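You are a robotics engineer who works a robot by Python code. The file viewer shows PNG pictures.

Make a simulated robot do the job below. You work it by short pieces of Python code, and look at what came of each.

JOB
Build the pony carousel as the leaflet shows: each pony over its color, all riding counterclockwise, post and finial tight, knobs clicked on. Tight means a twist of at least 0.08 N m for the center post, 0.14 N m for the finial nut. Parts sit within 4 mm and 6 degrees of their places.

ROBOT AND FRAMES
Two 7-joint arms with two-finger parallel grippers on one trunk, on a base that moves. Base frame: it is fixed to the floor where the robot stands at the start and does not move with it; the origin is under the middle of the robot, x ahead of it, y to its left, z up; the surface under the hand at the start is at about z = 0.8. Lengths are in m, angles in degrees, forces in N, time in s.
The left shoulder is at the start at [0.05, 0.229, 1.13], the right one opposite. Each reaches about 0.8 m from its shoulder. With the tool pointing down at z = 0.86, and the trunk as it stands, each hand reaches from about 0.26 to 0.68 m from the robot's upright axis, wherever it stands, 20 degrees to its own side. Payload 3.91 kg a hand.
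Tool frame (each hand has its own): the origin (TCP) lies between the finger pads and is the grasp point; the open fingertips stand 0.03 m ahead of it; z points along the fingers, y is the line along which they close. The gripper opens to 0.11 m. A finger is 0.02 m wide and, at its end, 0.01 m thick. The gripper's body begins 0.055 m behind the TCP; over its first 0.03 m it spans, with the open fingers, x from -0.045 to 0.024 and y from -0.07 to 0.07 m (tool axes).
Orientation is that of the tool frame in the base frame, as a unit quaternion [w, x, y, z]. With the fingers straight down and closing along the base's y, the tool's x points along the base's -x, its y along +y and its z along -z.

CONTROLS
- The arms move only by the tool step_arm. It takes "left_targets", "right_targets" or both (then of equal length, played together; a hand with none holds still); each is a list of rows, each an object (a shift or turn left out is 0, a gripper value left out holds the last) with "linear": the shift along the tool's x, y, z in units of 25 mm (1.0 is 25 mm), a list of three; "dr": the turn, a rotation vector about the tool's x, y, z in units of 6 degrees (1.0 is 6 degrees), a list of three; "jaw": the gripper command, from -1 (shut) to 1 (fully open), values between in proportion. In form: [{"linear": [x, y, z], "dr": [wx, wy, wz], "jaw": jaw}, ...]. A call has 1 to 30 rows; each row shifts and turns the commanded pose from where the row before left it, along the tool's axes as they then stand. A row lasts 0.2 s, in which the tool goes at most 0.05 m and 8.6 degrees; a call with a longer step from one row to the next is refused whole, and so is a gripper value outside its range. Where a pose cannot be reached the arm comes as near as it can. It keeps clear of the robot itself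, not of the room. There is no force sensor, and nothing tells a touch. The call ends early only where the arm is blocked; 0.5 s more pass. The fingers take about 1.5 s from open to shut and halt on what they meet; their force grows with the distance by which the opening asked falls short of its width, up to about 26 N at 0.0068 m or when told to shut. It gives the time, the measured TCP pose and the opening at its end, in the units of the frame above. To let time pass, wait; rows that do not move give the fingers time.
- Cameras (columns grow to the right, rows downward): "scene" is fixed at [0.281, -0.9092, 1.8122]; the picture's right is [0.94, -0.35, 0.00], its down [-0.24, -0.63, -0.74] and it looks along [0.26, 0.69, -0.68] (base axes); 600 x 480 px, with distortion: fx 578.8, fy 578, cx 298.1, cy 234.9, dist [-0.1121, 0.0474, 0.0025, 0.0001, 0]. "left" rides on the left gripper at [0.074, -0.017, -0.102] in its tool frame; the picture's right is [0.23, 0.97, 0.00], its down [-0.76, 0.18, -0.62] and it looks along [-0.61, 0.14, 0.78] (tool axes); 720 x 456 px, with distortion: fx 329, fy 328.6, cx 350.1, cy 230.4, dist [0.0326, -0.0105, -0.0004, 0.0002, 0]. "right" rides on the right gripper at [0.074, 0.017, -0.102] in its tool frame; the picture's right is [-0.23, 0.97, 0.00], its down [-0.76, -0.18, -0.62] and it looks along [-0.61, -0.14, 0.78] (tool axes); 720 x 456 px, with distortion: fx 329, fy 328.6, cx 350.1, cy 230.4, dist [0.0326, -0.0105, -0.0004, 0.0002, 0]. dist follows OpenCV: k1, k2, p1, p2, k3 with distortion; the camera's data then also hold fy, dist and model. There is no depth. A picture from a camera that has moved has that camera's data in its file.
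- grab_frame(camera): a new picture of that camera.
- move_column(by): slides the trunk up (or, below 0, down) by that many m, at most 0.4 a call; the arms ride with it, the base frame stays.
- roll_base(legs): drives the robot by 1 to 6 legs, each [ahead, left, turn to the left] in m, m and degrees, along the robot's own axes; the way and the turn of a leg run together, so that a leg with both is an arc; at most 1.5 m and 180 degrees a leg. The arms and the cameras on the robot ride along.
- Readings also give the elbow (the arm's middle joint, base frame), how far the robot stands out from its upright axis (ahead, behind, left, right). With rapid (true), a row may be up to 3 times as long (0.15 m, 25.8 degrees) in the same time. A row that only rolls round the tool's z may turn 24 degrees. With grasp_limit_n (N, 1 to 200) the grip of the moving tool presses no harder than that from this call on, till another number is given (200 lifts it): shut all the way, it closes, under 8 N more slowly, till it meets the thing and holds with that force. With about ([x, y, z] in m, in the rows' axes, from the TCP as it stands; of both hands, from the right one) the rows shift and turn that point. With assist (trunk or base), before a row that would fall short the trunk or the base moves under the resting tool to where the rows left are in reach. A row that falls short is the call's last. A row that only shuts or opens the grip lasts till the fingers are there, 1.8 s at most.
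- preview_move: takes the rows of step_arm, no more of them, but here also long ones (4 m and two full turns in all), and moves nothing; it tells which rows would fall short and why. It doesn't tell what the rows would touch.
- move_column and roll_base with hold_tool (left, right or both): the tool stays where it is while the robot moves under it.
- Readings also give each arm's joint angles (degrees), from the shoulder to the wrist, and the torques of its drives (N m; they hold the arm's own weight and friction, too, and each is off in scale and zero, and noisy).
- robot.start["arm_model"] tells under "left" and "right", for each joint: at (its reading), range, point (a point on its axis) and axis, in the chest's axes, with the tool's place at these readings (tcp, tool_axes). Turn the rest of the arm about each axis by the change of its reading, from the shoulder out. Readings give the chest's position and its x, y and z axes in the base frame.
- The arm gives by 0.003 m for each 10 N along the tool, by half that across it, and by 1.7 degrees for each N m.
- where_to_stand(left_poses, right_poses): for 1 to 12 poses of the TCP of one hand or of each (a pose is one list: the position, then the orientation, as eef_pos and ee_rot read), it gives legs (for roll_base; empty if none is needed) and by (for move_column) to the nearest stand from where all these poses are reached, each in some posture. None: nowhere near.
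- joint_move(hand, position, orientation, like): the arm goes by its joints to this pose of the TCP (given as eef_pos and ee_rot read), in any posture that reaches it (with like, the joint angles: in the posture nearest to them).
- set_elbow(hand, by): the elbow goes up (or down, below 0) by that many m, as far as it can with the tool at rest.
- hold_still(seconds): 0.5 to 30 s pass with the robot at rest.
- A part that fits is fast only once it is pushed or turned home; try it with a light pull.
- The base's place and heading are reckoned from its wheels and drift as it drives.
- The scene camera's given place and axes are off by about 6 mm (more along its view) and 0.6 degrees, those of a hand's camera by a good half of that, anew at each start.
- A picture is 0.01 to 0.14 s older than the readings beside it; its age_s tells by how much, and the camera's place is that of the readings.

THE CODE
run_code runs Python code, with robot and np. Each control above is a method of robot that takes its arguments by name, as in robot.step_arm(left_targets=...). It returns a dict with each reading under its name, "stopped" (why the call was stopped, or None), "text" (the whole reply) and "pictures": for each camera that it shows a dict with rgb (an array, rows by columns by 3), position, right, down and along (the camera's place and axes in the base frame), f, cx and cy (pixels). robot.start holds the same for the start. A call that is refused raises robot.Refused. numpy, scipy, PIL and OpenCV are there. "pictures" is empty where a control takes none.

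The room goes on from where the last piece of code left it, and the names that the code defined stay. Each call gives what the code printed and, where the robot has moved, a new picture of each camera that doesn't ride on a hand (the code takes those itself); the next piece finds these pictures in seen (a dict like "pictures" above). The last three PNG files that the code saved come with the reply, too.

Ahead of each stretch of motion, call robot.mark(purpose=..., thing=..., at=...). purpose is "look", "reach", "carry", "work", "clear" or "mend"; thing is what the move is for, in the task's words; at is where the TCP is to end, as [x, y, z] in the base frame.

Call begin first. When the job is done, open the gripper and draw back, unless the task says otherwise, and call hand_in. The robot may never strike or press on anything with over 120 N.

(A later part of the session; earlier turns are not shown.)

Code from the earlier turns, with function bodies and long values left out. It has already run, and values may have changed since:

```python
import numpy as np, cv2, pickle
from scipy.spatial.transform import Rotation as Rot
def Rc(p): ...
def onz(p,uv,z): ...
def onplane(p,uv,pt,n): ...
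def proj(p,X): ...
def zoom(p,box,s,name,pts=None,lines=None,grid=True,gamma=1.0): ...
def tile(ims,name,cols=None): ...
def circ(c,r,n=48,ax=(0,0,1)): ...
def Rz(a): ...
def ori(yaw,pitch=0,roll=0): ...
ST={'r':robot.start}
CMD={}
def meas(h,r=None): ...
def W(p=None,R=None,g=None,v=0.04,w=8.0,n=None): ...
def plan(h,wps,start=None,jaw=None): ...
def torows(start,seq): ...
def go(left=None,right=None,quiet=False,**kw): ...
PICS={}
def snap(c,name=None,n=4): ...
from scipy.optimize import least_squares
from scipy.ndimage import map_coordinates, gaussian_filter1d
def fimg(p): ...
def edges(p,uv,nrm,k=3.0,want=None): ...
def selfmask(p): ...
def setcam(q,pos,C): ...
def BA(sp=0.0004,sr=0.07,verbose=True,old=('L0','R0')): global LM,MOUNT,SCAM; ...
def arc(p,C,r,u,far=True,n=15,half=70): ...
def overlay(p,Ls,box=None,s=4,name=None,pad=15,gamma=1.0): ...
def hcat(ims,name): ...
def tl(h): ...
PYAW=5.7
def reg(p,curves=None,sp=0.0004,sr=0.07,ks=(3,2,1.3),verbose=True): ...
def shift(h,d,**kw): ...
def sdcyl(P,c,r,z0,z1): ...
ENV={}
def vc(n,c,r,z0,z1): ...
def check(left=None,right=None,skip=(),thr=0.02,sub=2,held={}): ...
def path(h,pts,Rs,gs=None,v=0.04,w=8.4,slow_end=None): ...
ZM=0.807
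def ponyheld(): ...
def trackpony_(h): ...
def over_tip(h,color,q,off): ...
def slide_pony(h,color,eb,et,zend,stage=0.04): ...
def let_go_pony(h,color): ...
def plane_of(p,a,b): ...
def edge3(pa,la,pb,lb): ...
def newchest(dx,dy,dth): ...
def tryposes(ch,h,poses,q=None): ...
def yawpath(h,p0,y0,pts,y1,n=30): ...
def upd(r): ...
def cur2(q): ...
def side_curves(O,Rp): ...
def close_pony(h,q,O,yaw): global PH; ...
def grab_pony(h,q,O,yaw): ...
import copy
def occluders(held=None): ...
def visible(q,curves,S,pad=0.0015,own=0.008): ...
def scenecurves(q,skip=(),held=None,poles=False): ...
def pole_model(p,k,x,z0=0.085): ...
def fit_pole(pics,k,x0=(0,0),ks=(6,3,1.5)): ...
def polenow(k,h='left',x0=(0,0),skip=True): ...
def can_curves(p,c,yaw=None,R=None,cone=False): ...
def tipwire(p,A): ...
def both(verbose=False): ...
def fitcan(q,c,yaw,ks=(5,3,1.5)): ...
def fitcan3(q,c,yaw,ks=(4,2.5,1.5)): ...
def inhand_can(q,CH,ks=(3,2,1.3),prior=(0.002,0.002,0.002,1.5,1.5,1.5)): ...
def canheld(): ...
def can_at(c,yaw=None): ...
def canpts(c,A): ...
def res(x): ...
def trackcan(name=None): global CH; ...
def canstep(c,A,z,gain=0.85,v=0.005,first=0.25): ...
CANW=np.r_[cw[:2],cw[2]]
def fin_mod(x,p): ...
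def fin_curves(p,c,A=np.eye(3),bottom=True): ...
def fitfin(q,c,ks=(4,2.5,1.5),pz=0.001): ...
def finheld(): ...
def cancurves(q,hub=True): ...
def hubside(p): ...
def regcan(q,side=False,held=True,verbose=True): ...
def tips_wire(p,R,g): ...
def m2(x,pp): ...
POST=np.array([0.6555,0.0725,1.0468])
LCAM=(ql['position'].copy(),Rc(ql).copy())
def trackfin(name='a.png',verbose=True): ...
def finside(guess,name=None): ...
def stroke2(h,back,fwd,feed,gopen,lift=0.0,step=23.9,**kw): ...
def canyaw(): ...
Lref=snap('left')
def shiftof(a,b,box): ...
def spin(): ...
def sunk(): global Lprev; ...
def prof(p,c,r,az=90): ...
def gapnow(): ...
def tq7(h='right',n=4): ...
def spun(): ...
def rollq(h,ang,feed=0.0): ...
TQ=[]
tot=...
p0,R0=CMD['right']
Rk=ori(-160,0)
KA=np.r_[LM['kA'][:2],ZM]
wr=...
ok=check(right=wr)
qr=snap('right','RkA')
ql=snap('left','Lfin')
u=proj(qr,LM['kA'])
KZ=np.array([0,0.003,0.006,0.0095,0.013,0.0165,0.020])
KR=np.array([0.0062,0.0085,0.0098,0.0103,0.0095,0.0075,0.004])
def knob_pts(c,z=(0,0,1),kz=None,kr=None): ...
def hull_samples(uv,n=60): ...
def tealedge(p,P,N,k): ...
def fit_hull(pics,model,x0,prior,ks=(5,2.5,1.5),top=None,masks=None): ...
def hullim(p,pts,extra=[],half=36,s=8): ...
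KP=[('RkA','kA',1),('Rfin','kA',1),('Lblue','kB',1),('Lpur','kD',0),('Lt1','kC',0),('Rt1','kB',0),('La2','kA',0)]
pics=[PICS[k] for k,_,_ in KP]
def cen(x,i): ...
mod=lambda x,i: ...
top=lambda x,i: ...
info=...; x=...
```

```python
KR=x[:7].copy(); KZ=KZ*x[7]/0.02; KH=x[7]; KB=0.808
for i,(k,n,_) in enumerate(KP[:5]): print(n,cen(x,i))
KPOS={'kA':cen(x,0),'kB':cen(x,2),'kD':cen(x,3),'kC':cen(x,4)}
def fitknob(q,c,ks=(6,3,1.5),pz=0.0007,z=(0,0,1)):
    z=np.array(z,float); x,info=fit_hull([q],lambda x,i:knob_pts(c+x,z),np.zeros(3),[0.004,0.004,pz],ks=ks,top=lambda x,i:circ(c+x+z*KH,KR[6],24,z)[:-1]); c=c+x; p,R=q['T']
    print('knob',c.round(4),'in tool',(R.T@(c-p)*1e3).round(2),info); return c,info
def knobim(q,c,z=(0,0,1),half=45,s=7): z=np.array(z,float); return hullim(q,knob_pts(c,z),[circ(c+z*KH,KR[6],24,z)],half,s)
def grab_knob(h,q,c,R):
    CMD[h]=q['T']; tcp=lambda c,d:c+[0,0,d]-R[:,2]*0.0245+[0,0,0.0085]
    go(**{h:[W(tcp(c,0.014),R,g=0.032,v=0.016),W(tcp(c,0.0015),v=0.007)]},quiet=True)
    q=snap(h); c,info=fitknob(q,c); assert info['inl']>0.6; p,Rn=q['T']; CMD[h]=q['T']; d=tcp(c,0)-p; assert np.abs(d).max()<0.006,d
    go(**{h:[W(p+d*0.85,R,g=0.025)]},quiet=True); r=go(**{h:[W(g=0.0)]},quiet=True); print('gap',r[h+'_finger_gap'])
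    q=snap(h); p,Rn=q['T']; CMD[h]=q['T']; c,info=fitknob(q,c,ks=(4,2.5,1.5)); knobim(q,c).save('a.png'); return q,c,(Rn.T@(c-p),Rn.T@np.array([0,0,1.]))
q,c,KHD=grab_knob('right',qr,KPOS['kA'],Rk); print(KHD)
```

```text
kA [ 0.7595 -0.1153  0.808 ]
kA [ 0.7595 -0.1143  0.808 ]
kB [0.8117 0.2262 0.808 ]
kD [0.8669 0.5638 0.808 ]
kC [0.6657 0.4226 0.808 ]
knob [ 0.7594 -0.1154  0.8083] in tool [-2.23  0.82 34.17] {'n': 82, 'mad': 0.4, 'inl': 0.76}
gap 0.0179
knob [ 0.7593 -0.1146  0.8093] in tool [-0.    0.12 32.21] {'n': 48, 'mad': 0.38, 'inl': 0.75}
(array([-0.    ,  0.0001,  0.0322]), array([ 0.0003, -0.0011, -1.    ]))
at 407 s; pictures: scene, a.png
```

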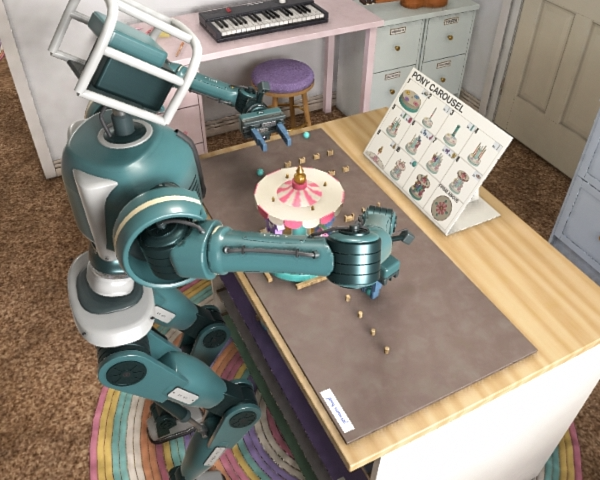

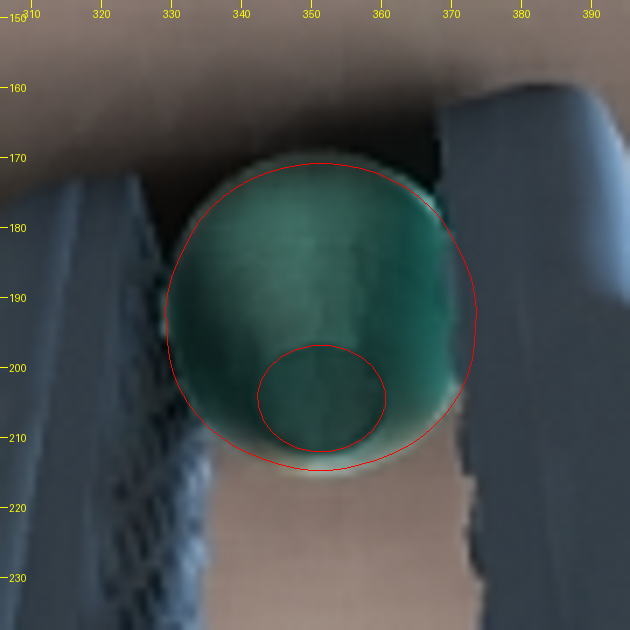

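```python
ENV.pop('kA',None)
def knobheld(): return KHD[0]+knob_pts(np.zeros(3),KHD[1])[::6]
HOLE={k:CANW+0.066*Rz(5.1+a)[:,0] for k,a in (('blue',0),('yellow',90),('purple',180),('pink',270))}; TIP={k:np.r_[HOLE[k][:2],1.0097] for k in HOLE}
p0,R0=CMD['right']; Rt=ori(-190,0); pt=TIP['blue']+[0,0,0.016]-Rt@KHD[0]
wr=path('right',[p0+[0,0,0.04],[0.775,-0.085,1.0],[0.755,-0.01,1.07],pt+[0.003,-0.01,0.014],pt],[(1,R0),(0.85,Rt)],v=0.035,slow_end=(0.02,0.012))
full=wr+plan('right',[W(pt-[0,0,0.027])],start=wr[-1][:2])
ok=check(right=wr,held={'right':knobheld()},skip=('mat',),lim=0.004); check(right=full,skip=('mat',)); t=robot.preview_move(right_targets=torows(CMD['right'],full))['text']; print(ok,t); assert ok and 'every' in t
robot.mark(purpose='carry',thing='knob',at=(pt-[0,0,0.027]).tolist())
go(right=wr)
qr=snap('right','Rk1'); ql=snap('left','Lk1'); setcam(ql,*LCAM); p,R=qr['T']; c=p+R@KHD[0]
overlay(qr,cancurves(qr)+[circ(TIP['blue'],0.0009)],box=(150,0,550,290),s=3,name='a.png')
hcat([hullim(ql,knob_pts(c),[circ(TIP['blue'],0.0009)],half=45,s=8),hullim(qr,knob_pts(c),[circ(TIP['blue'],0.0009),circ(HOLE['blue'],0.004)],half=60,s=6)],'b.png')
```

```text
right rows 12 ik err 0.0002 q end [ 120.   11. -110.   87.  -59.   80.   79.] min margin [49. 34. 25. 48. 83. 32. 93.]
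  close: {'r:pole_blue': (0.0137, 11, 'held')}
right rows 13 ik err 0.0002 q end [ 118.   11. -112.   88.  -61.   76.   80.] min margin [49. 34. 25. 48. 83. 32. 92.]
  close: {'r:canopy': (0.0019, 12, 'f+t'), 'r:pole_blue': (0.0025, 12, 'f+t'), 'r:canopycone': (0.0187, 12, 'f+t')}
True every row is in reach
t 410.1 stopped None chest [0.2719, 0.0675, 1.143]
  right [0.7161 0.0786 1.0562] z [ 0.002 -0.004 -1.   ] gap 0.0179  err mm [-4.4 -0.3 -1.7] deg [-0.24 -0.09  0.36] 
     q [120.5, 10.8, -110.1, 87.5, -59.2, 79.5, 79.7] tq [11.88, 2.34, 6.75, -3.31, 0.11, -0.02, 0.05]
at 410 s; pictures: scene, a.png, b.png
```

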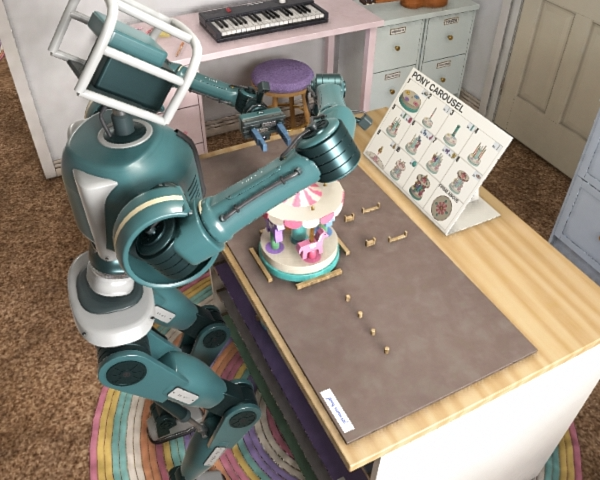

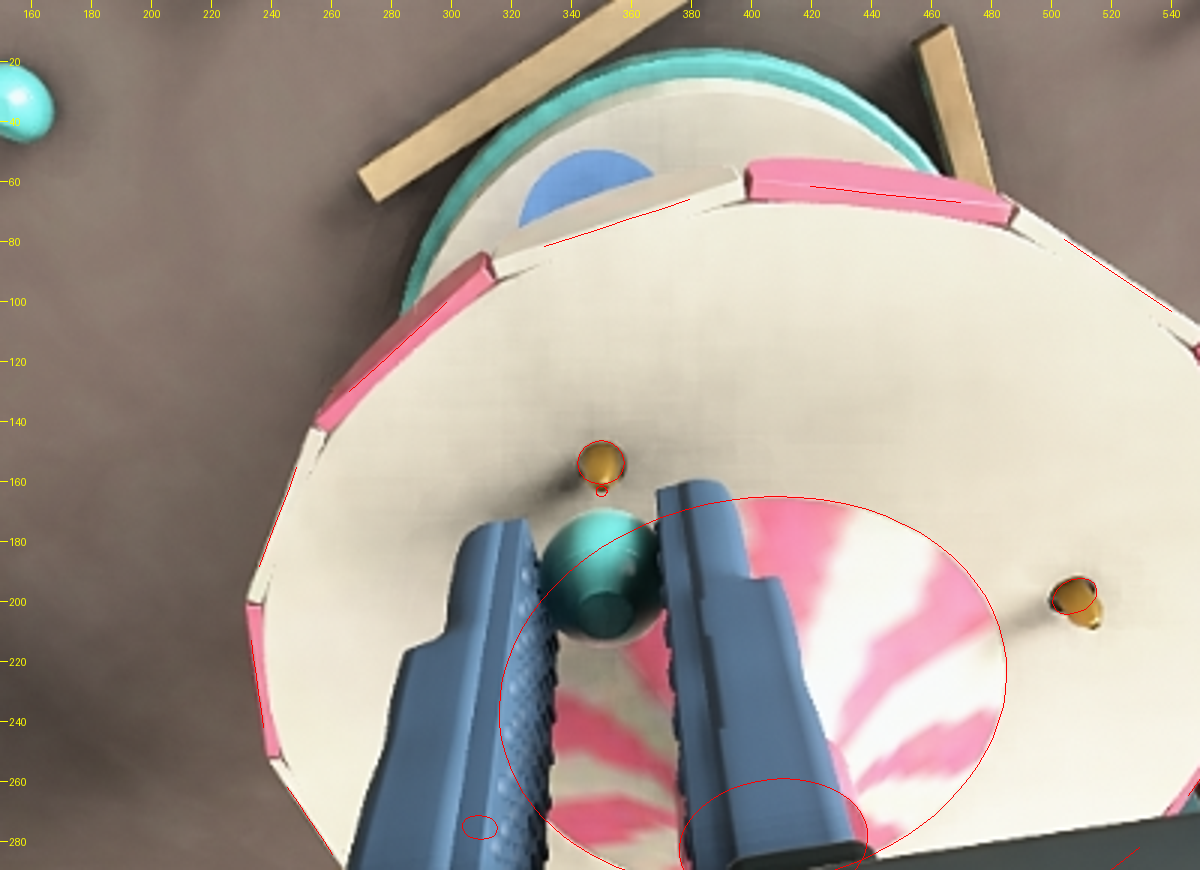

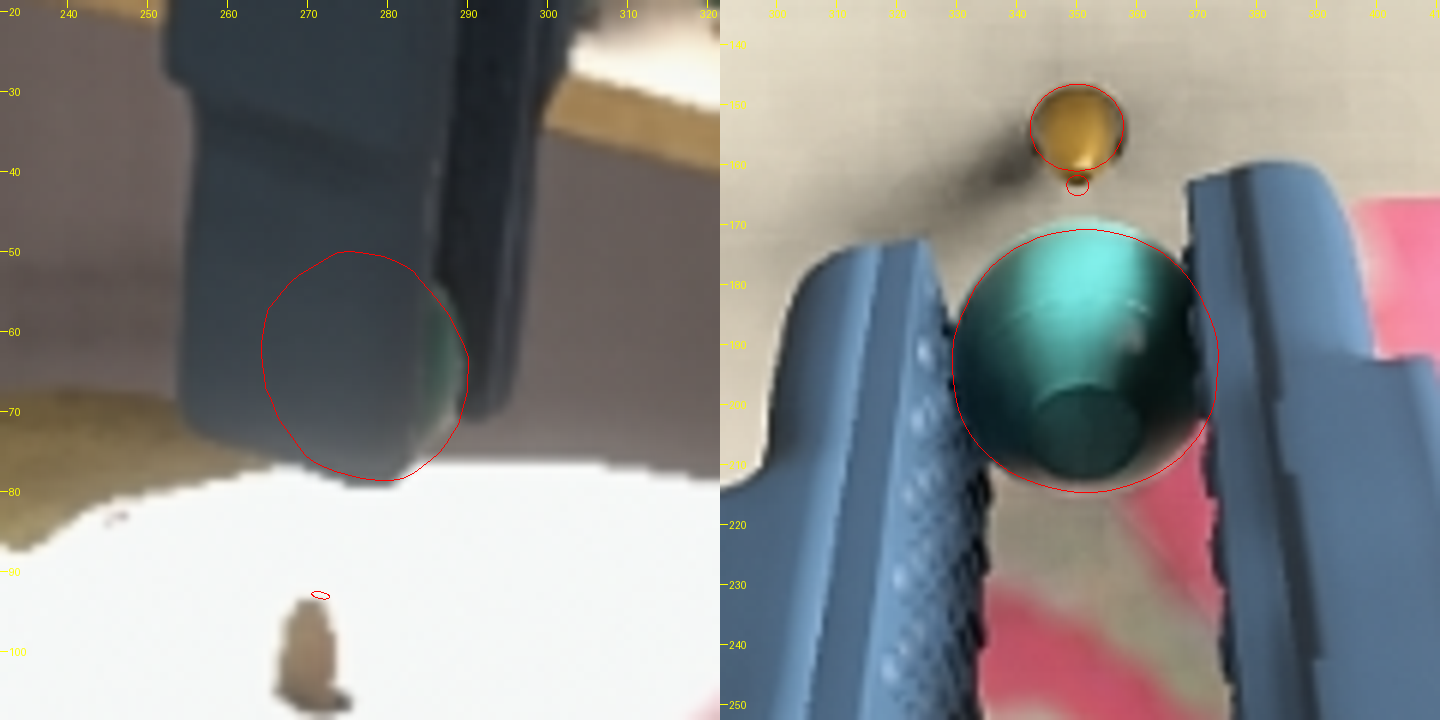

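```python
def canreg(q,verbose=False,skip=()):
    S=[lambda P:sdcyl(P,CANW,0.0172,CANW[2],CANW[2]+0.05),lambda P:sdcyl(P,CANW,0.009,CANW[2],CANW[2]+0.078),lambda P:sdcyl(P,CANW,0.03,CANW[2],CANW[2]+0.008)]
    if HELDK[0] is not None: p,R=q['T']; kc=p+R@(HELDK[0][0]+HELDK[0][1]*0.0085); S.append(lambda P:np.linalg.norm(P-kc,axis=1)-0.011)
    for k in DONEK: S.append(lambda P,k=k:np.linalg.norm(P-HOLE[k]-[0,0,0.009],axis=1)-0.011)
    cs=[circ(CANW,0.0519,120),circ(CANW,0.0995,160)]+[arc(q,HOLE[k],0.004,(0,0,1),False,14) for k in HOLE if k not in DONEK and k not in skip]
    for i in range(16):
        v=Rz(5.1+22.5*i)[:,0]
    cs=visible(q,cs,S,pad=0.001,own=0.004); reg(q,cs,sp=0.001,sr=0.1,verbose=verbose); return cs
HELDK=[KHD]; DONEK=[]
qr=copy.deepcopy(PICS['Rk1']); cs=canreg(qr,True); overlay(qr,cs,box=(220,40,540,260),s=4,name='a.png')
print('tip from right cam',(onz(qr,(350,161.8),1.0094)-TIP['blue'])*1e3,'from left',(onplane(ql,(270.2,93.7),TIP['blue'],np.array([0,1.,0]))-TIP['blue'])*1e3)
p,R=qr['T']; print('knob rel',(p+R@KHD[0]-TIP['blue'])*1e3)
```

```text
reg right [ 0.82 -0.22  1.51] [-0.   -0.   -0.01] 139 0.28 0.88
tip from right cam [ 0.8727 -0.1451 -0.3   ] from left [ 1.1295  0.     -0.8794]
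knob rel [-1.9484  0.5029 15.9823]
at 410 s; pictures: a.png
```

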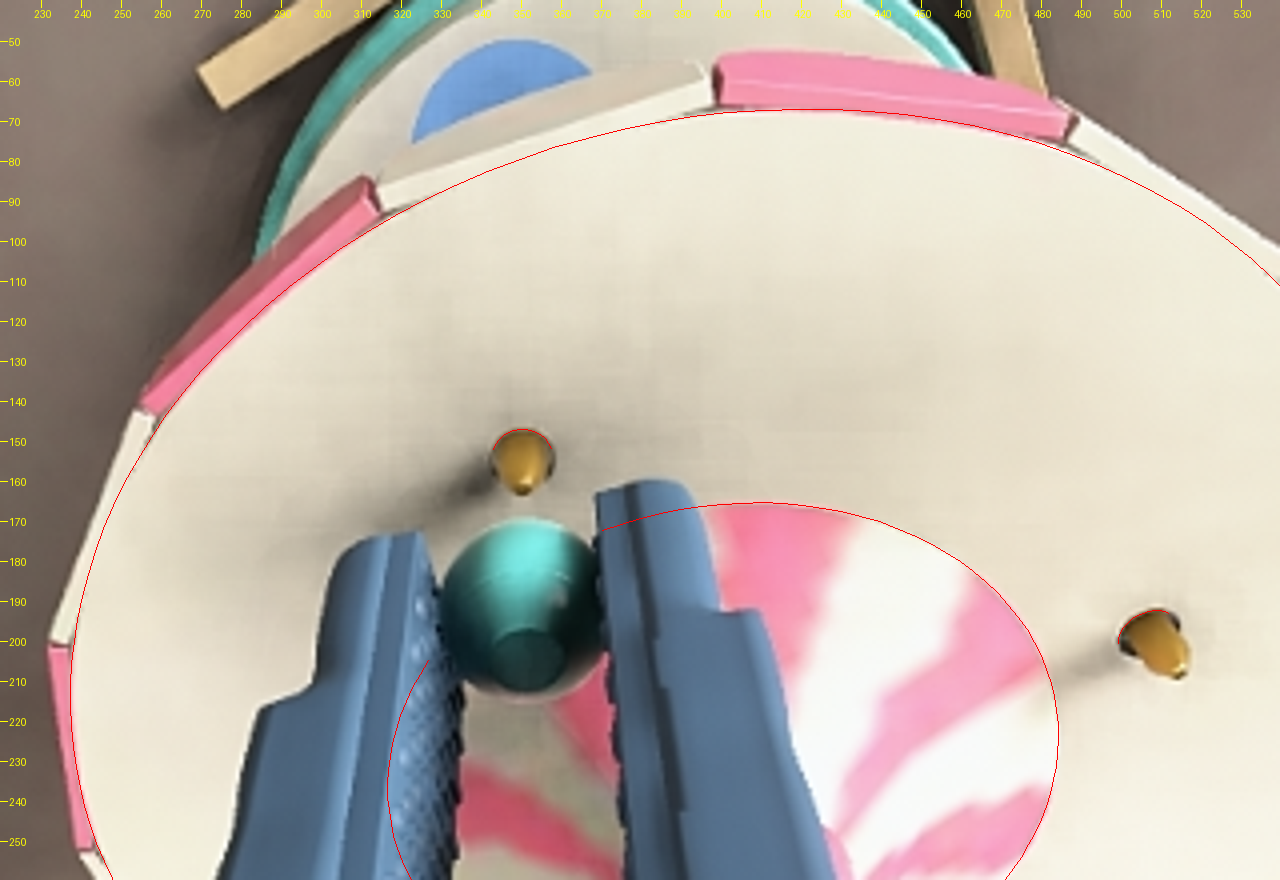

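```python
def trackknob(h,k,name=None):
    q=snap(h); cs=canreg(q,skip=(k,)); p,R=q['T']; c=p+R@KHD[0]; z=R@KHD[1]
    x,info=fit_hull([q],lambda x,i:knob_pts(c+x,z),np.zeros(3),[0.002,0.002,0.0002],ks=(3,1.5),top=lambda x,i:circ(c+x+z*KH,KR[6],24,z)[:-1])
    print('knob rel hole mm',((c-HOLE[k])*1e3).round(2),'tilt',np.degrees(z[:2]).round(1),'slip in tool',(R.T@x*1e3).round(2),info['inl'],'z err %.1f'%((meas(h)[0]-CMD[h][0])[2]*1e3),'tq',ST['r'][h+'_joint torques'][:4],'gap',ST['r'][h+'_finger_gap'])
    if name: knobim(q,c,z,half=55,s=6).save(name)
    return q,c-HOLE[k]
def seek(h,k,e,aim,tol=0.0005,zhov=0.0135):
    for i in range(3):
        d=aim-e[:2]
        if np.abs(d).max()<tol and e[2]<zhov+0.002: break
        g=0.9 if i==0 else 0.8; dz=min(0,zhov-e[2])
        go(**{h:[shift(h,[d[0]*g,d[1]*g,dz*0.4],v=0.006),shift(h,[d[0]*g,d[1]*g,dz],v=0.005)] if dz<-0.003 else [shift(h,[d[0]*g,d[1]*g,dz])]},quiet=True); q,e=trackknob(h,k)
    return e
h='right'; k='blue'; aim=np.array([0.0008,-0.0001]); e=p+R@KHD[0]-HOLE[k]
e=seek(h,k,e,aim)
d=aim-e[:2]; go(right=[shift(h,[d[0]*0.5,d[1]*0.5,0.0045-e[2]],v=0.003)],quiet=True); q,e=trackknob(h,k,'a.png')
ql=snap('left'); zoom(ql,(235,55,305,125),9,'b.png')
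```

```text
knob rel hole mm [ 1.98 -0.6  14.87] tilt [-0.   0.3] slip in tool [ 0.01 -0.01 -0.12] 0.57 z err 0.1 tq [11.61, 1.76, 6.86, -3.31] gap 0.0179
knob rel hole mm [ 0.35  0.07 12.63] tilt [-0.1  0.3] slip in tool [ 0.01 -0.03 -0.12] 0.59 z err -0.2 tq [11.84, 1.53, 6.74, -3.66] gap 0.0179
knob rel hole mm [ 0.96 -0.12  4.2 ] tilt [-0.1  0.3] slip in tool [ 0.05  0.06 -0.05] 0.57 z err -1.2 tq [11.65, 1.64, 6.96, -3.53] gap 0.0179
at 413 s; pictures: scene, a.png, b.png
```

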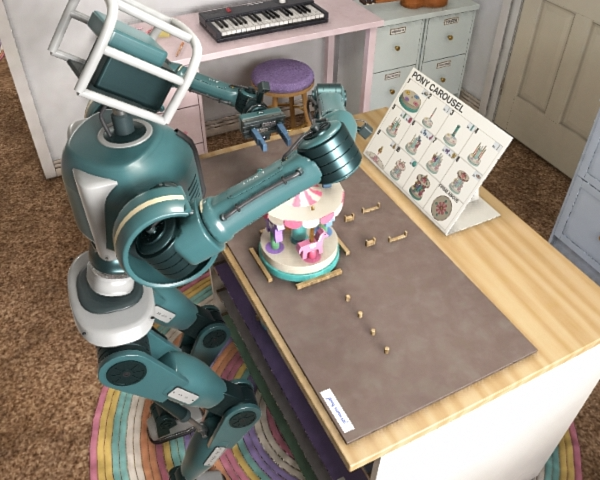

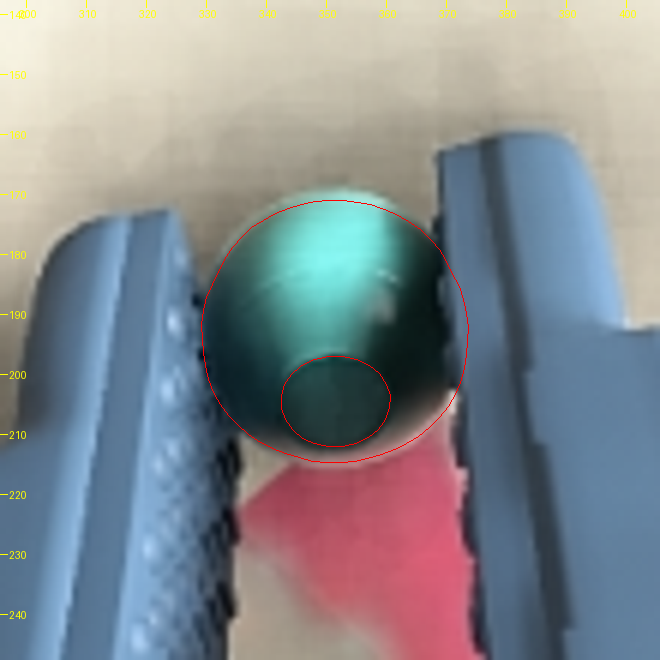

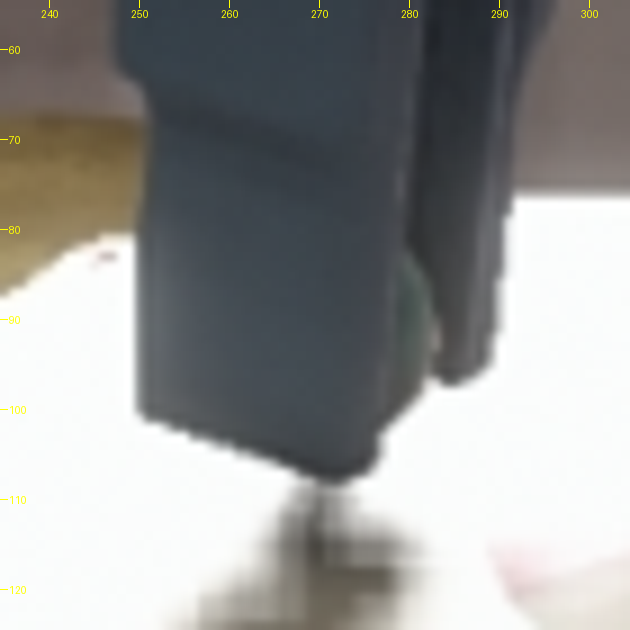

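```python
robot.mark(purpose='work',thing='knob',at=(CMD[h][0]-[0,0,0.004]).tolist())
for i in range(4):
    go(right=[shift(h,[-0.0001,0,-0.0025])],quiet=True); q,e=trackknob(h,k,'a.png')
ql=snap('left'); zoom(ql,(235,55,305,125),9,'b.png')
```

```text
knob rel hole mm [ 1.42 -1.22  2.49] tilt [-0.1  0.3] slip in tool [ 0.07  0.2  -0.03] 0.53 z err -0.5 tq [10.95, 1.26, 6.63, -3.85] gap 0.0179
knob rel hole mm [ 1.16 -0.81  1.44] tilt [-0.   0.3] slip in tool [ 0.22  0.42 -0.02] 0.53 z err 1.9 tq [10.08, 2.13, 5.76, -3.19] gap 0.0179
knob rel hole mm [ 0.93 -0.4   1.08] tilt [-0.1  0.1] slip in tool [ 0.19  0.3  -0.01] 0.53 z err 4.2 tq [8.19, 0.46, 4.52, -2.81] gap 0.0179
knob rel hole mm [0.97 0.05 0.97] tilt [-0.3  0.1] slip in tool [ 0.13  0.24 -0.02] 0.51 z err 6.0 tq [6.84, 0.43, 3.81, -1.85] gap 0.0179
at 415 s; pictures: scene, a.png, b.png
```

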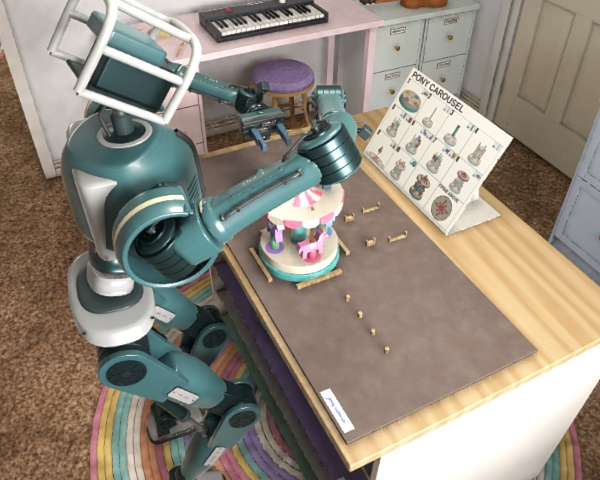

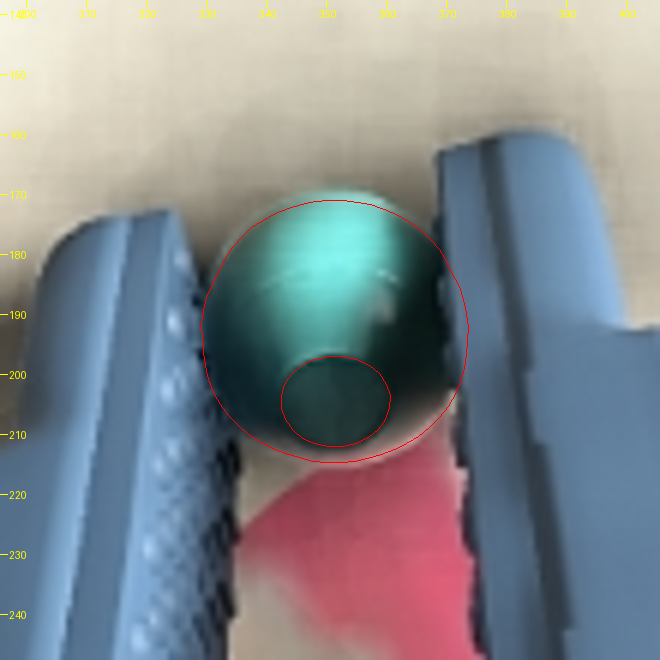

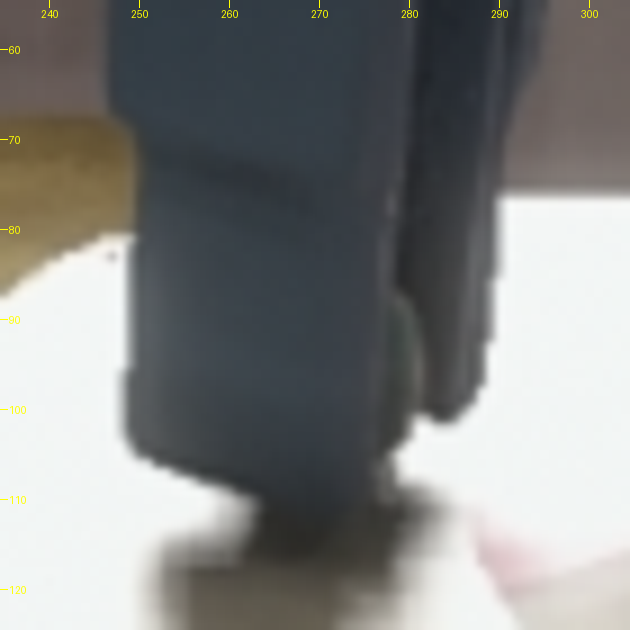

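```python
go(right=[shift(h,[0,0,-0.003])],quiet=True); q,e=trackknob(h,k,'a.png')
ql=snap('left'); zoom(ql,(235,55,305,125),9,'b.png'); print(spun())
```

```text
knob rel hole mm [0.95 0.46 0.08] tilt [-0.4  0. ] slip in tool [-0.52 -0.18 -0.05] 0.45 z err 8.0 tq [5.97, 0.46, 3.65, -1.18] gap 0.0181
(np.float64(-1.46), np.float64(-0.88))
at 416 s; pictures: scene, a.png, b.png
```

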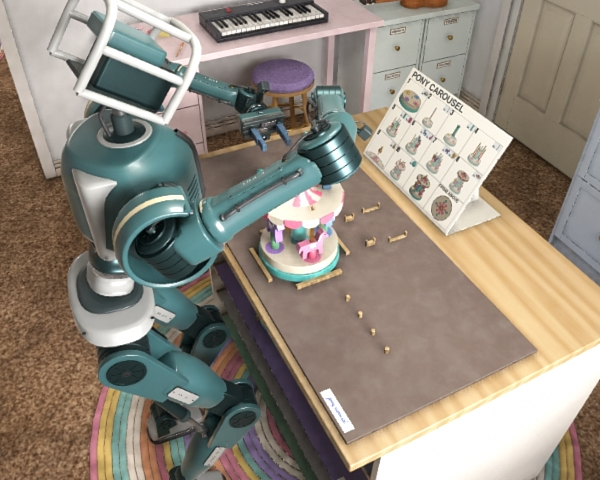

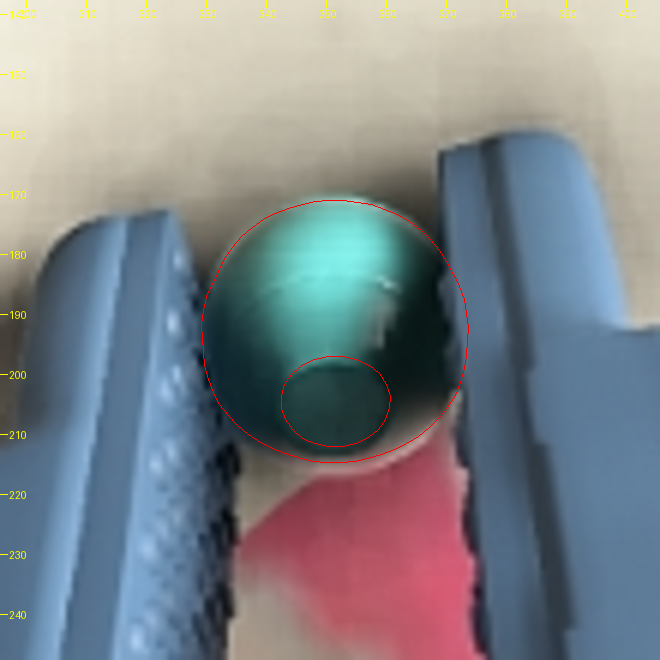

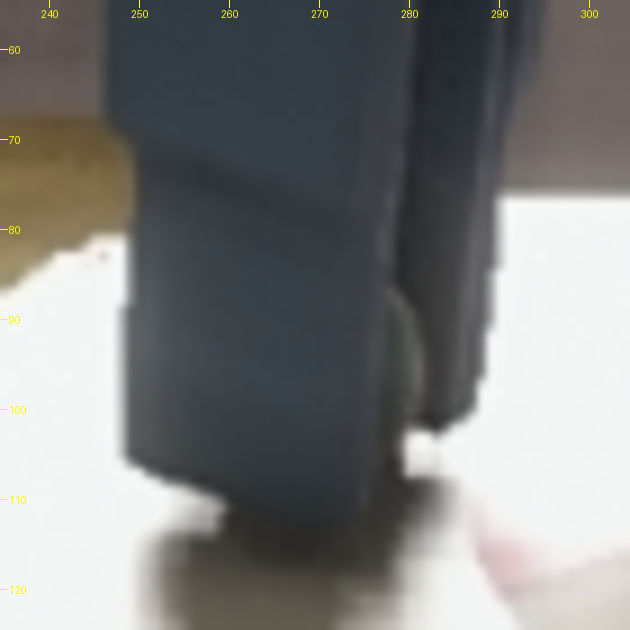

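```python
KHD=(KHD[0]-[0,0,0.001],KHD[1]); HELDK[0]=KHD
go(right=[shift(h,[0,0,0.0085],v=0.005)],quiet=True); q,e=trackknob(h,k)
for i in range(2):
    go(right=[shift(h,[0,0,0.002])],quiet=True); q,e=trackknob(h,k,'a.png')
ql=snap('left'); hcat([zoom(ql,(235,55,305,125),9,None),zoom(ql,(200,60,330,260),3,None)],'b.png')
```

```text
knob rel hole mm [0.67 0.15 0.98] tilt [-0.2  0.3] slip in tool [-0.17 -0.09 -0.05] 0.43 z err -0.3 tq [11.26, 1.97, 7.17, -3.05] gap 0.0181
knob rel hole mm [ 0.15 -0.01  3.89] tilt [-0.2  0.3] slip in tool [-0.24 -0.18 -0.09] 0.52 z err 0.5 tq [10.68, 1.86, 7.01, -3.96] gap 0.0181
knob rel hole mm [ 0.44 -0.05  4.66] tilt [-0.2  0.3] slip in tool [-0.29 -0.18 -0.09] 0.6 z err 0.1 tq [11.73, 1.9, 6.56, -3.9] gap 0.0181
at 418 s; pictures: scene, a.png, b.png
```

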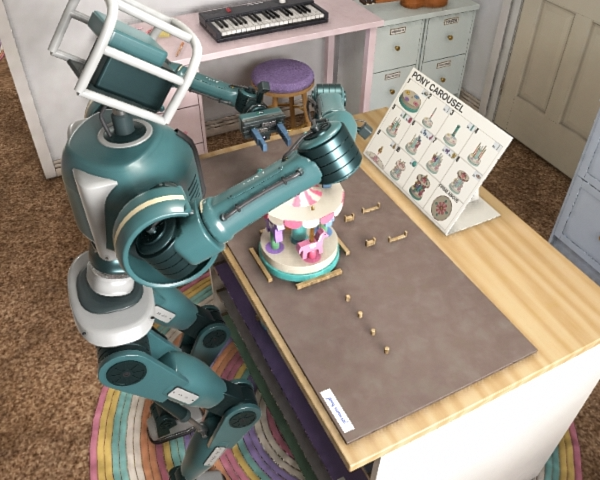

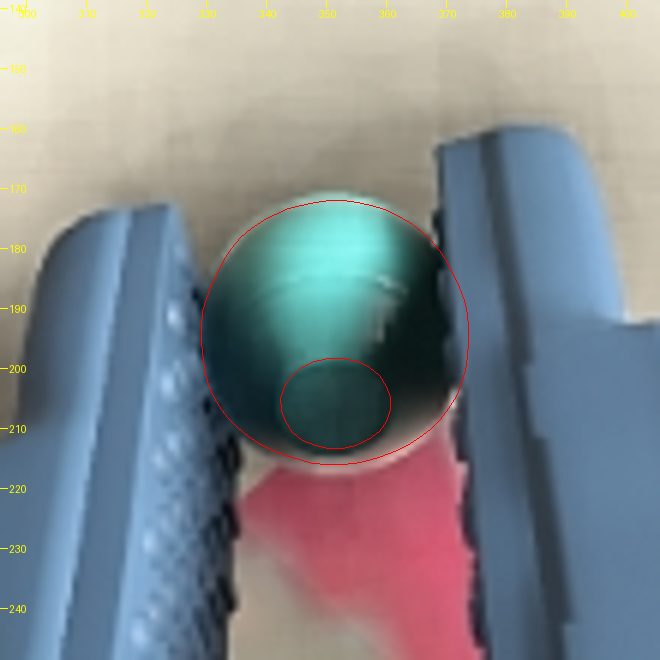

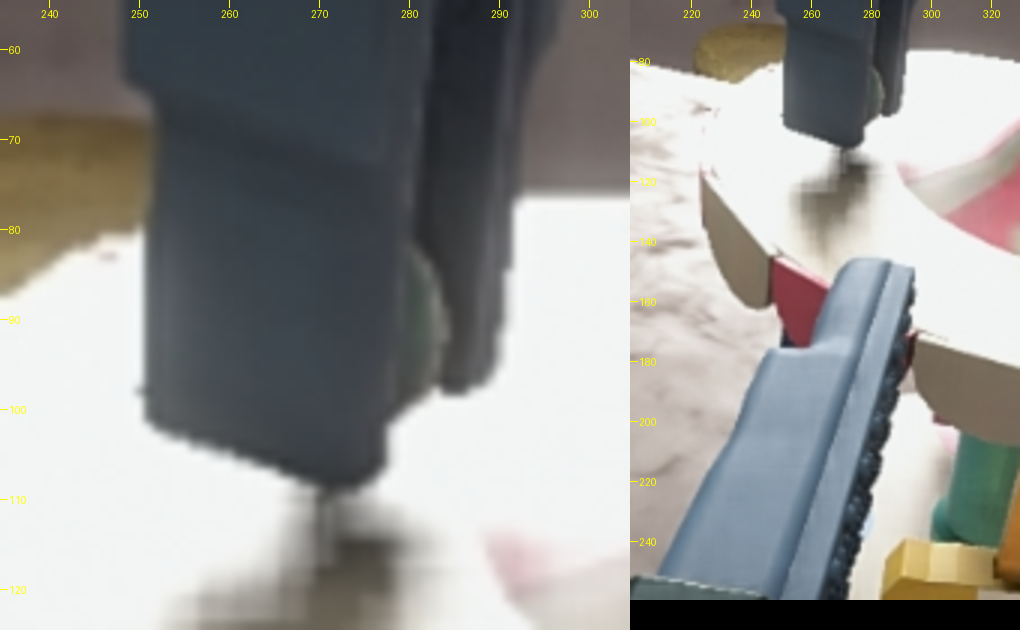

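```python
for i in range(3):
    z0=e[2]; go(right=[shift(h,[0,0,0.0025])],quiet=True); q,e=trackknob(h,k,'a.png')
    if e[2]-z0<0.001: break
ql=snap('left'); zoom(ql,(235,55,305,125),9,'b.png')
```

```text
knob rel hole mm [ 0.99 -0.16  7.08] tilt [-0.1  0.3] slip in tool [-0.47 -0.34 -0.09] 0.58 z err -1.6 tq [12.92, 2.21, 7.33, -4.03] gap 0.0181
knob rel hole mm [0.21 0.08 9.4 ] tilt [-0.1  0.3] slip in tool [-0.37 -0.25 -0.14] 0.65 z err -1.1 tq [12.96, 3.3, 7.35, -3.95] gap 0.0181
knob rel hole mm [-0.01  0.09 11.61] tilt [-0.   0.3] slip in tool [-0.38 -0.26 -0.12] 0.58 z err -0.7 tq [13.31, 3.48, 7.28, -4.5] gap 0.0181
at 419 s; pictures: scene, a.png, b.png
```

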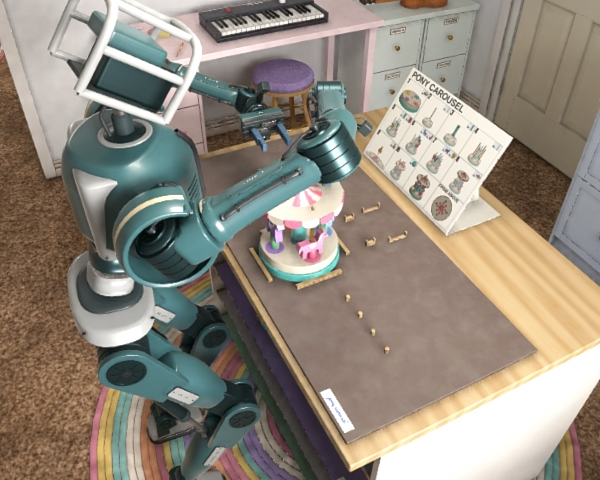

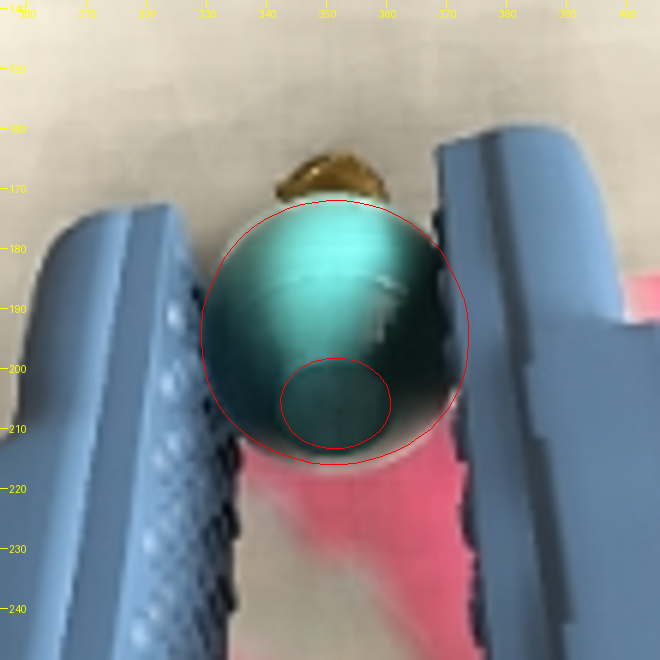

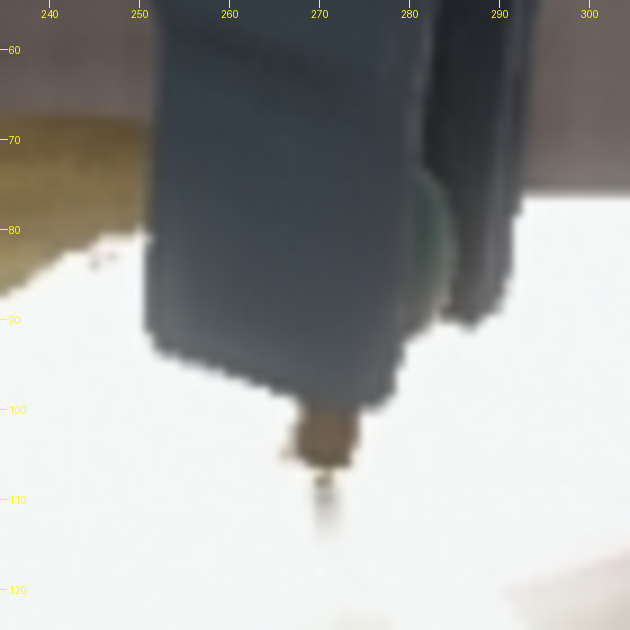

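```python
q=snap('right',n=8); canreg(q,True,skip=('blue',)); p,R=q['T']; c=p+R@KHD[0]
def sq(c,a=0.0037): return c+np.array([[a,a,0],[a,-a,0],[-a,-a,0],[-a,a,0],[a,a,0]])@Rz(PYAW).T
sh=np.r_[c[:2],0.9875+(c[2]-CANW[2]-0.001)]; print(sh)
hcat([zoom(q,(335,155,368,180),22,None),overlay(q,[sq(sh),circ(HOLE['blue'],0.004)],box=(335,155,368,180),s=22)],'a.png')
hcat([zoom(PICS['Rk1'],(335,140,368,170),22,None)],'b.png')
```

```text
reg right [ 0.25 -0.66  0.54] [-0.02  0.   -0.01] 103 0.23 0.86
[0.7205 0.0789 0.9981]
at 419 s; pictures: a.png, b.png
```

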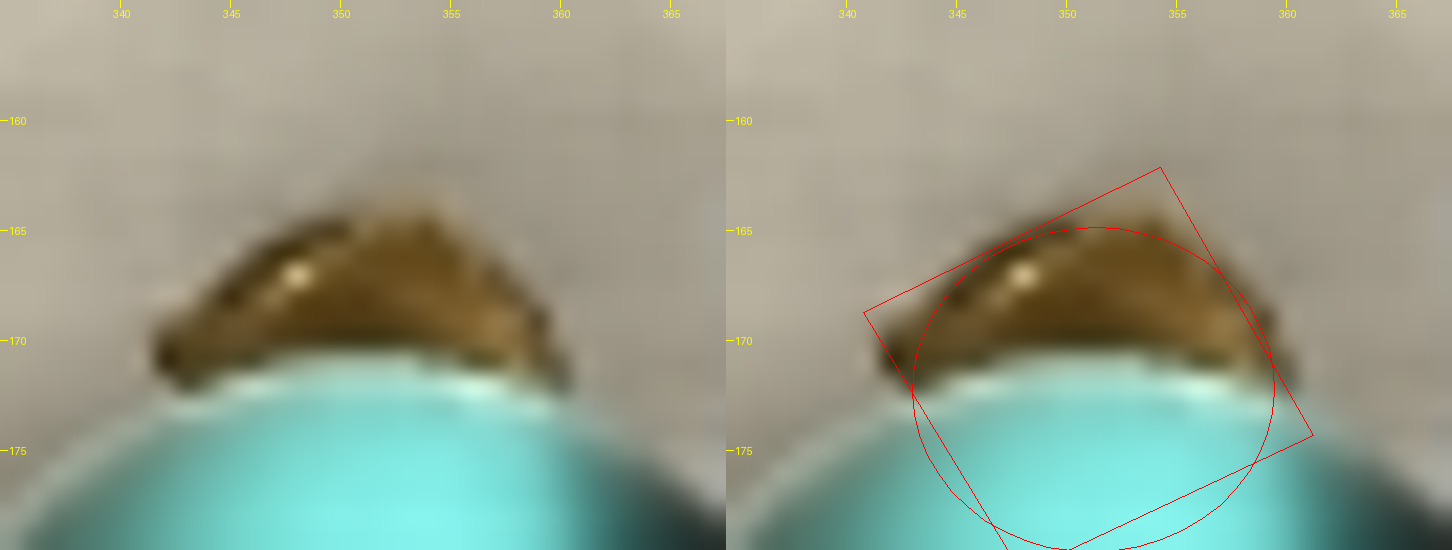

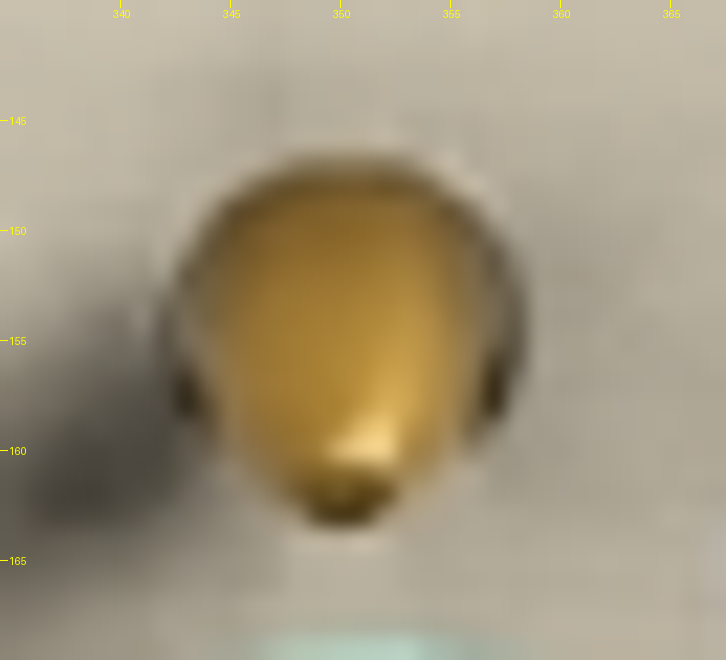

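```python
go(right=[shift(h,[0,0,-0.0085],v=0.003)],quiet=True); q,e=trackknob(h,k)
go(right=[shift(h,[-e[0]*0.5,-e[1]*0.5,-(e[2]-0.001)-0.002],v=0.003)],quiet=True); q,e=trackknob(h,k,'a.png')
```

```text
knob rel hole mm [ 1.18 -0.67  5.78] tilt [-0.   0.2] slip in tool [-0.31 -0.23 -0.12] 0.63 z err 1.8 tq [10.74, 2.67, 6.39, -3.64] gap 0.0181
knob rel hole mm [ 1.01 -0.02  0.68] tilt [-0.2  0.3] slip in tool [-0.17 -0.1  -0.04] 0.45 z err 2.1 tq [9.18, 1.7, 5.13, -2.09] gap 0.0181
at 421 s; pictures: scene, a.png
```

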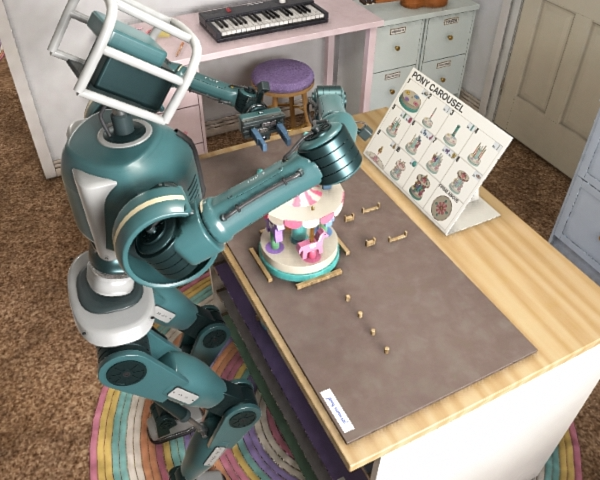

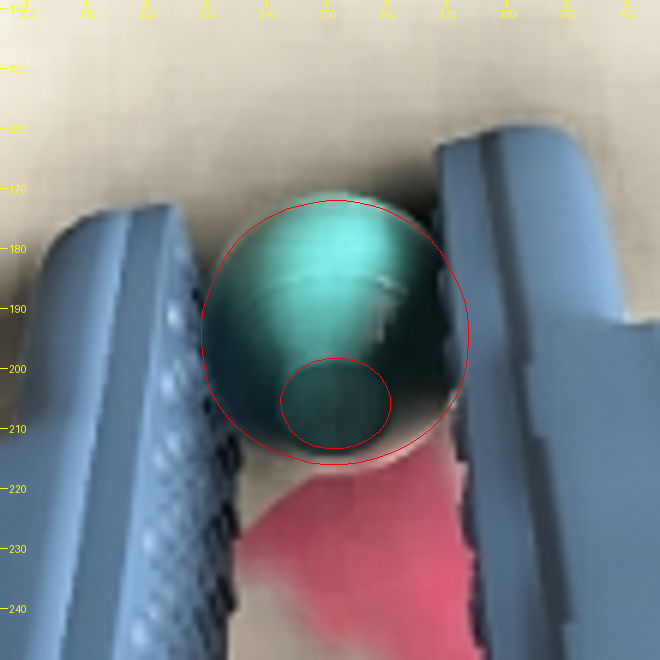

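```python
def let_go_knob(h,k,up=0.002):
    robot.mark(purpose='clear',thing='knob',at=(CMD[h][0]+[0,0,0.05]).tolist())
    go(**{h:[shift(h,[0,0,up]),W(g=0.032)]},quiet=True); DONEK.append(k); HELDK[0]=None; vc('knob_'+k,HOLE[k],0.0103,CANW[2],CANW[2]+0.019); tl(h)
let_go_knob('right','blue'); tl('left')
p0,R0=CMD['right']; pobs=np.array([0.675,-0.175,1.03]); Robs=ori(92,90,180)
wr=path('right',[p0+[0.002,0,0.032],[0.735,0.02,1.095],[0.72,-0.10,1.085],pobs],[(1,R0),(3,ori(230,-45)),(4,Robs)],[(2,0.07)],v=0.035)
Rk=ori(95,0); kc=KPOS['kC']
wl=path('left',[[0.657,0.33,1.0],kc+[0,-0.005,0.11],kc+[0,0,0.078]],[(0.9,Rk)],[(0.3,0.04)],v=0.03)
ok=check(left=wl,right=wr); t1=robot.preview_move(left_targets=torows(CMD['left'],wl))['text']; t2=robot.preview_move(right_targets=torows(CMD['right'],wr))['text']; print(ok,t1,t2); assert ok and 'every' in t1 and 'every' in t2
robot.mark(purpose='reach',thing='knob',at=(kc+[0,0,0.033]).tolist())
go(left=wl,right=wr)
qr=snap('right','Robs4'); c2=regcan(qr,True); RCAM=(qr['position'].copy(),Rc(qr).copy())
cb,info=fitknob(qr,HOLE['blue']+[0.0005,0,0.001],ks=(3,1.5),pz=0.002); print('blue knob rel hole',(cb-HOLE['blue'])*1e3)
zoom(qr,(230,20,480,260),5,'b.png')
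ql=snap('left'); c,info=fitknob(ql,kc); knobim(ql,c).save('a.png')
```

```text
left rows 17 ik err 0.0000 q end [  93.   72. -107.  111.  -94.   77.  -47.] min margin [73. 66. 40. 32. 70. 35. 74.]
right rows 17 ik err 0.0001 q end [  86.   79. -106.  100.    3.   70. -111.] min margin [44. 34. 36. 19. 80. 36. 61.]
  close: {'r:knob_blue': (0.0055, 0, 'f+t'), 'r:pole_blue': (0.0099, 0, 'f+t'), 'r:canopy': (0.0155, 0, 'f+t')}
True every row is in reach every row is in reach
t 425.4 stopped None chest [0.2716, 0.0679, 1.1462]
  left [0.6629 0.4242 0.886 ] z [ 0.002 -0.004 -1.   ] gap 0.0402  err mm [-2.8  1.6 -0. ] deg [-0.24 -0.09  0.11] 
     q [88.4, 72.7, -101.4, 111.9, -95.3, 77.9, -46.6] tq [9.64, 0.16, 5.98, 0.18, 0.0, 0.05, 0.0]
  right [ 0.6725 -0.1729  1.0303] z [-0.031  1.     0.005] gap 0.0698  err mm [-2.5  2.1  0.3] deg [ 0.29  0.06 -0.22] 
     q [82.4, 79.3, -102.8, 100.4, 2.7, 69.4, -111.0] tq [6.13, 0.88, 7.35, 0.15, 1.01, 0.27, 0.06]
reg right [ 0.73 -0.11 -0.71] [-0.05 -0.01 -0.04] 123 0.18 0.77
knob [0.721  0.0791 0.9999] in tool [-30.95  54.98 250.92] {'n': 83, 'mad': 0.27, 'inl': 0.89}
blue knob rel hole [0.5528 0.3407 0.844 ]
knob [0.6652 0.4223 0.8082] in tool [ 1.72 -2.54 78.06] {'n': 84, 'mad': 0.27, 'inl': 0.81}
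at 425 s; pictures: scene, b.png, a.png
```

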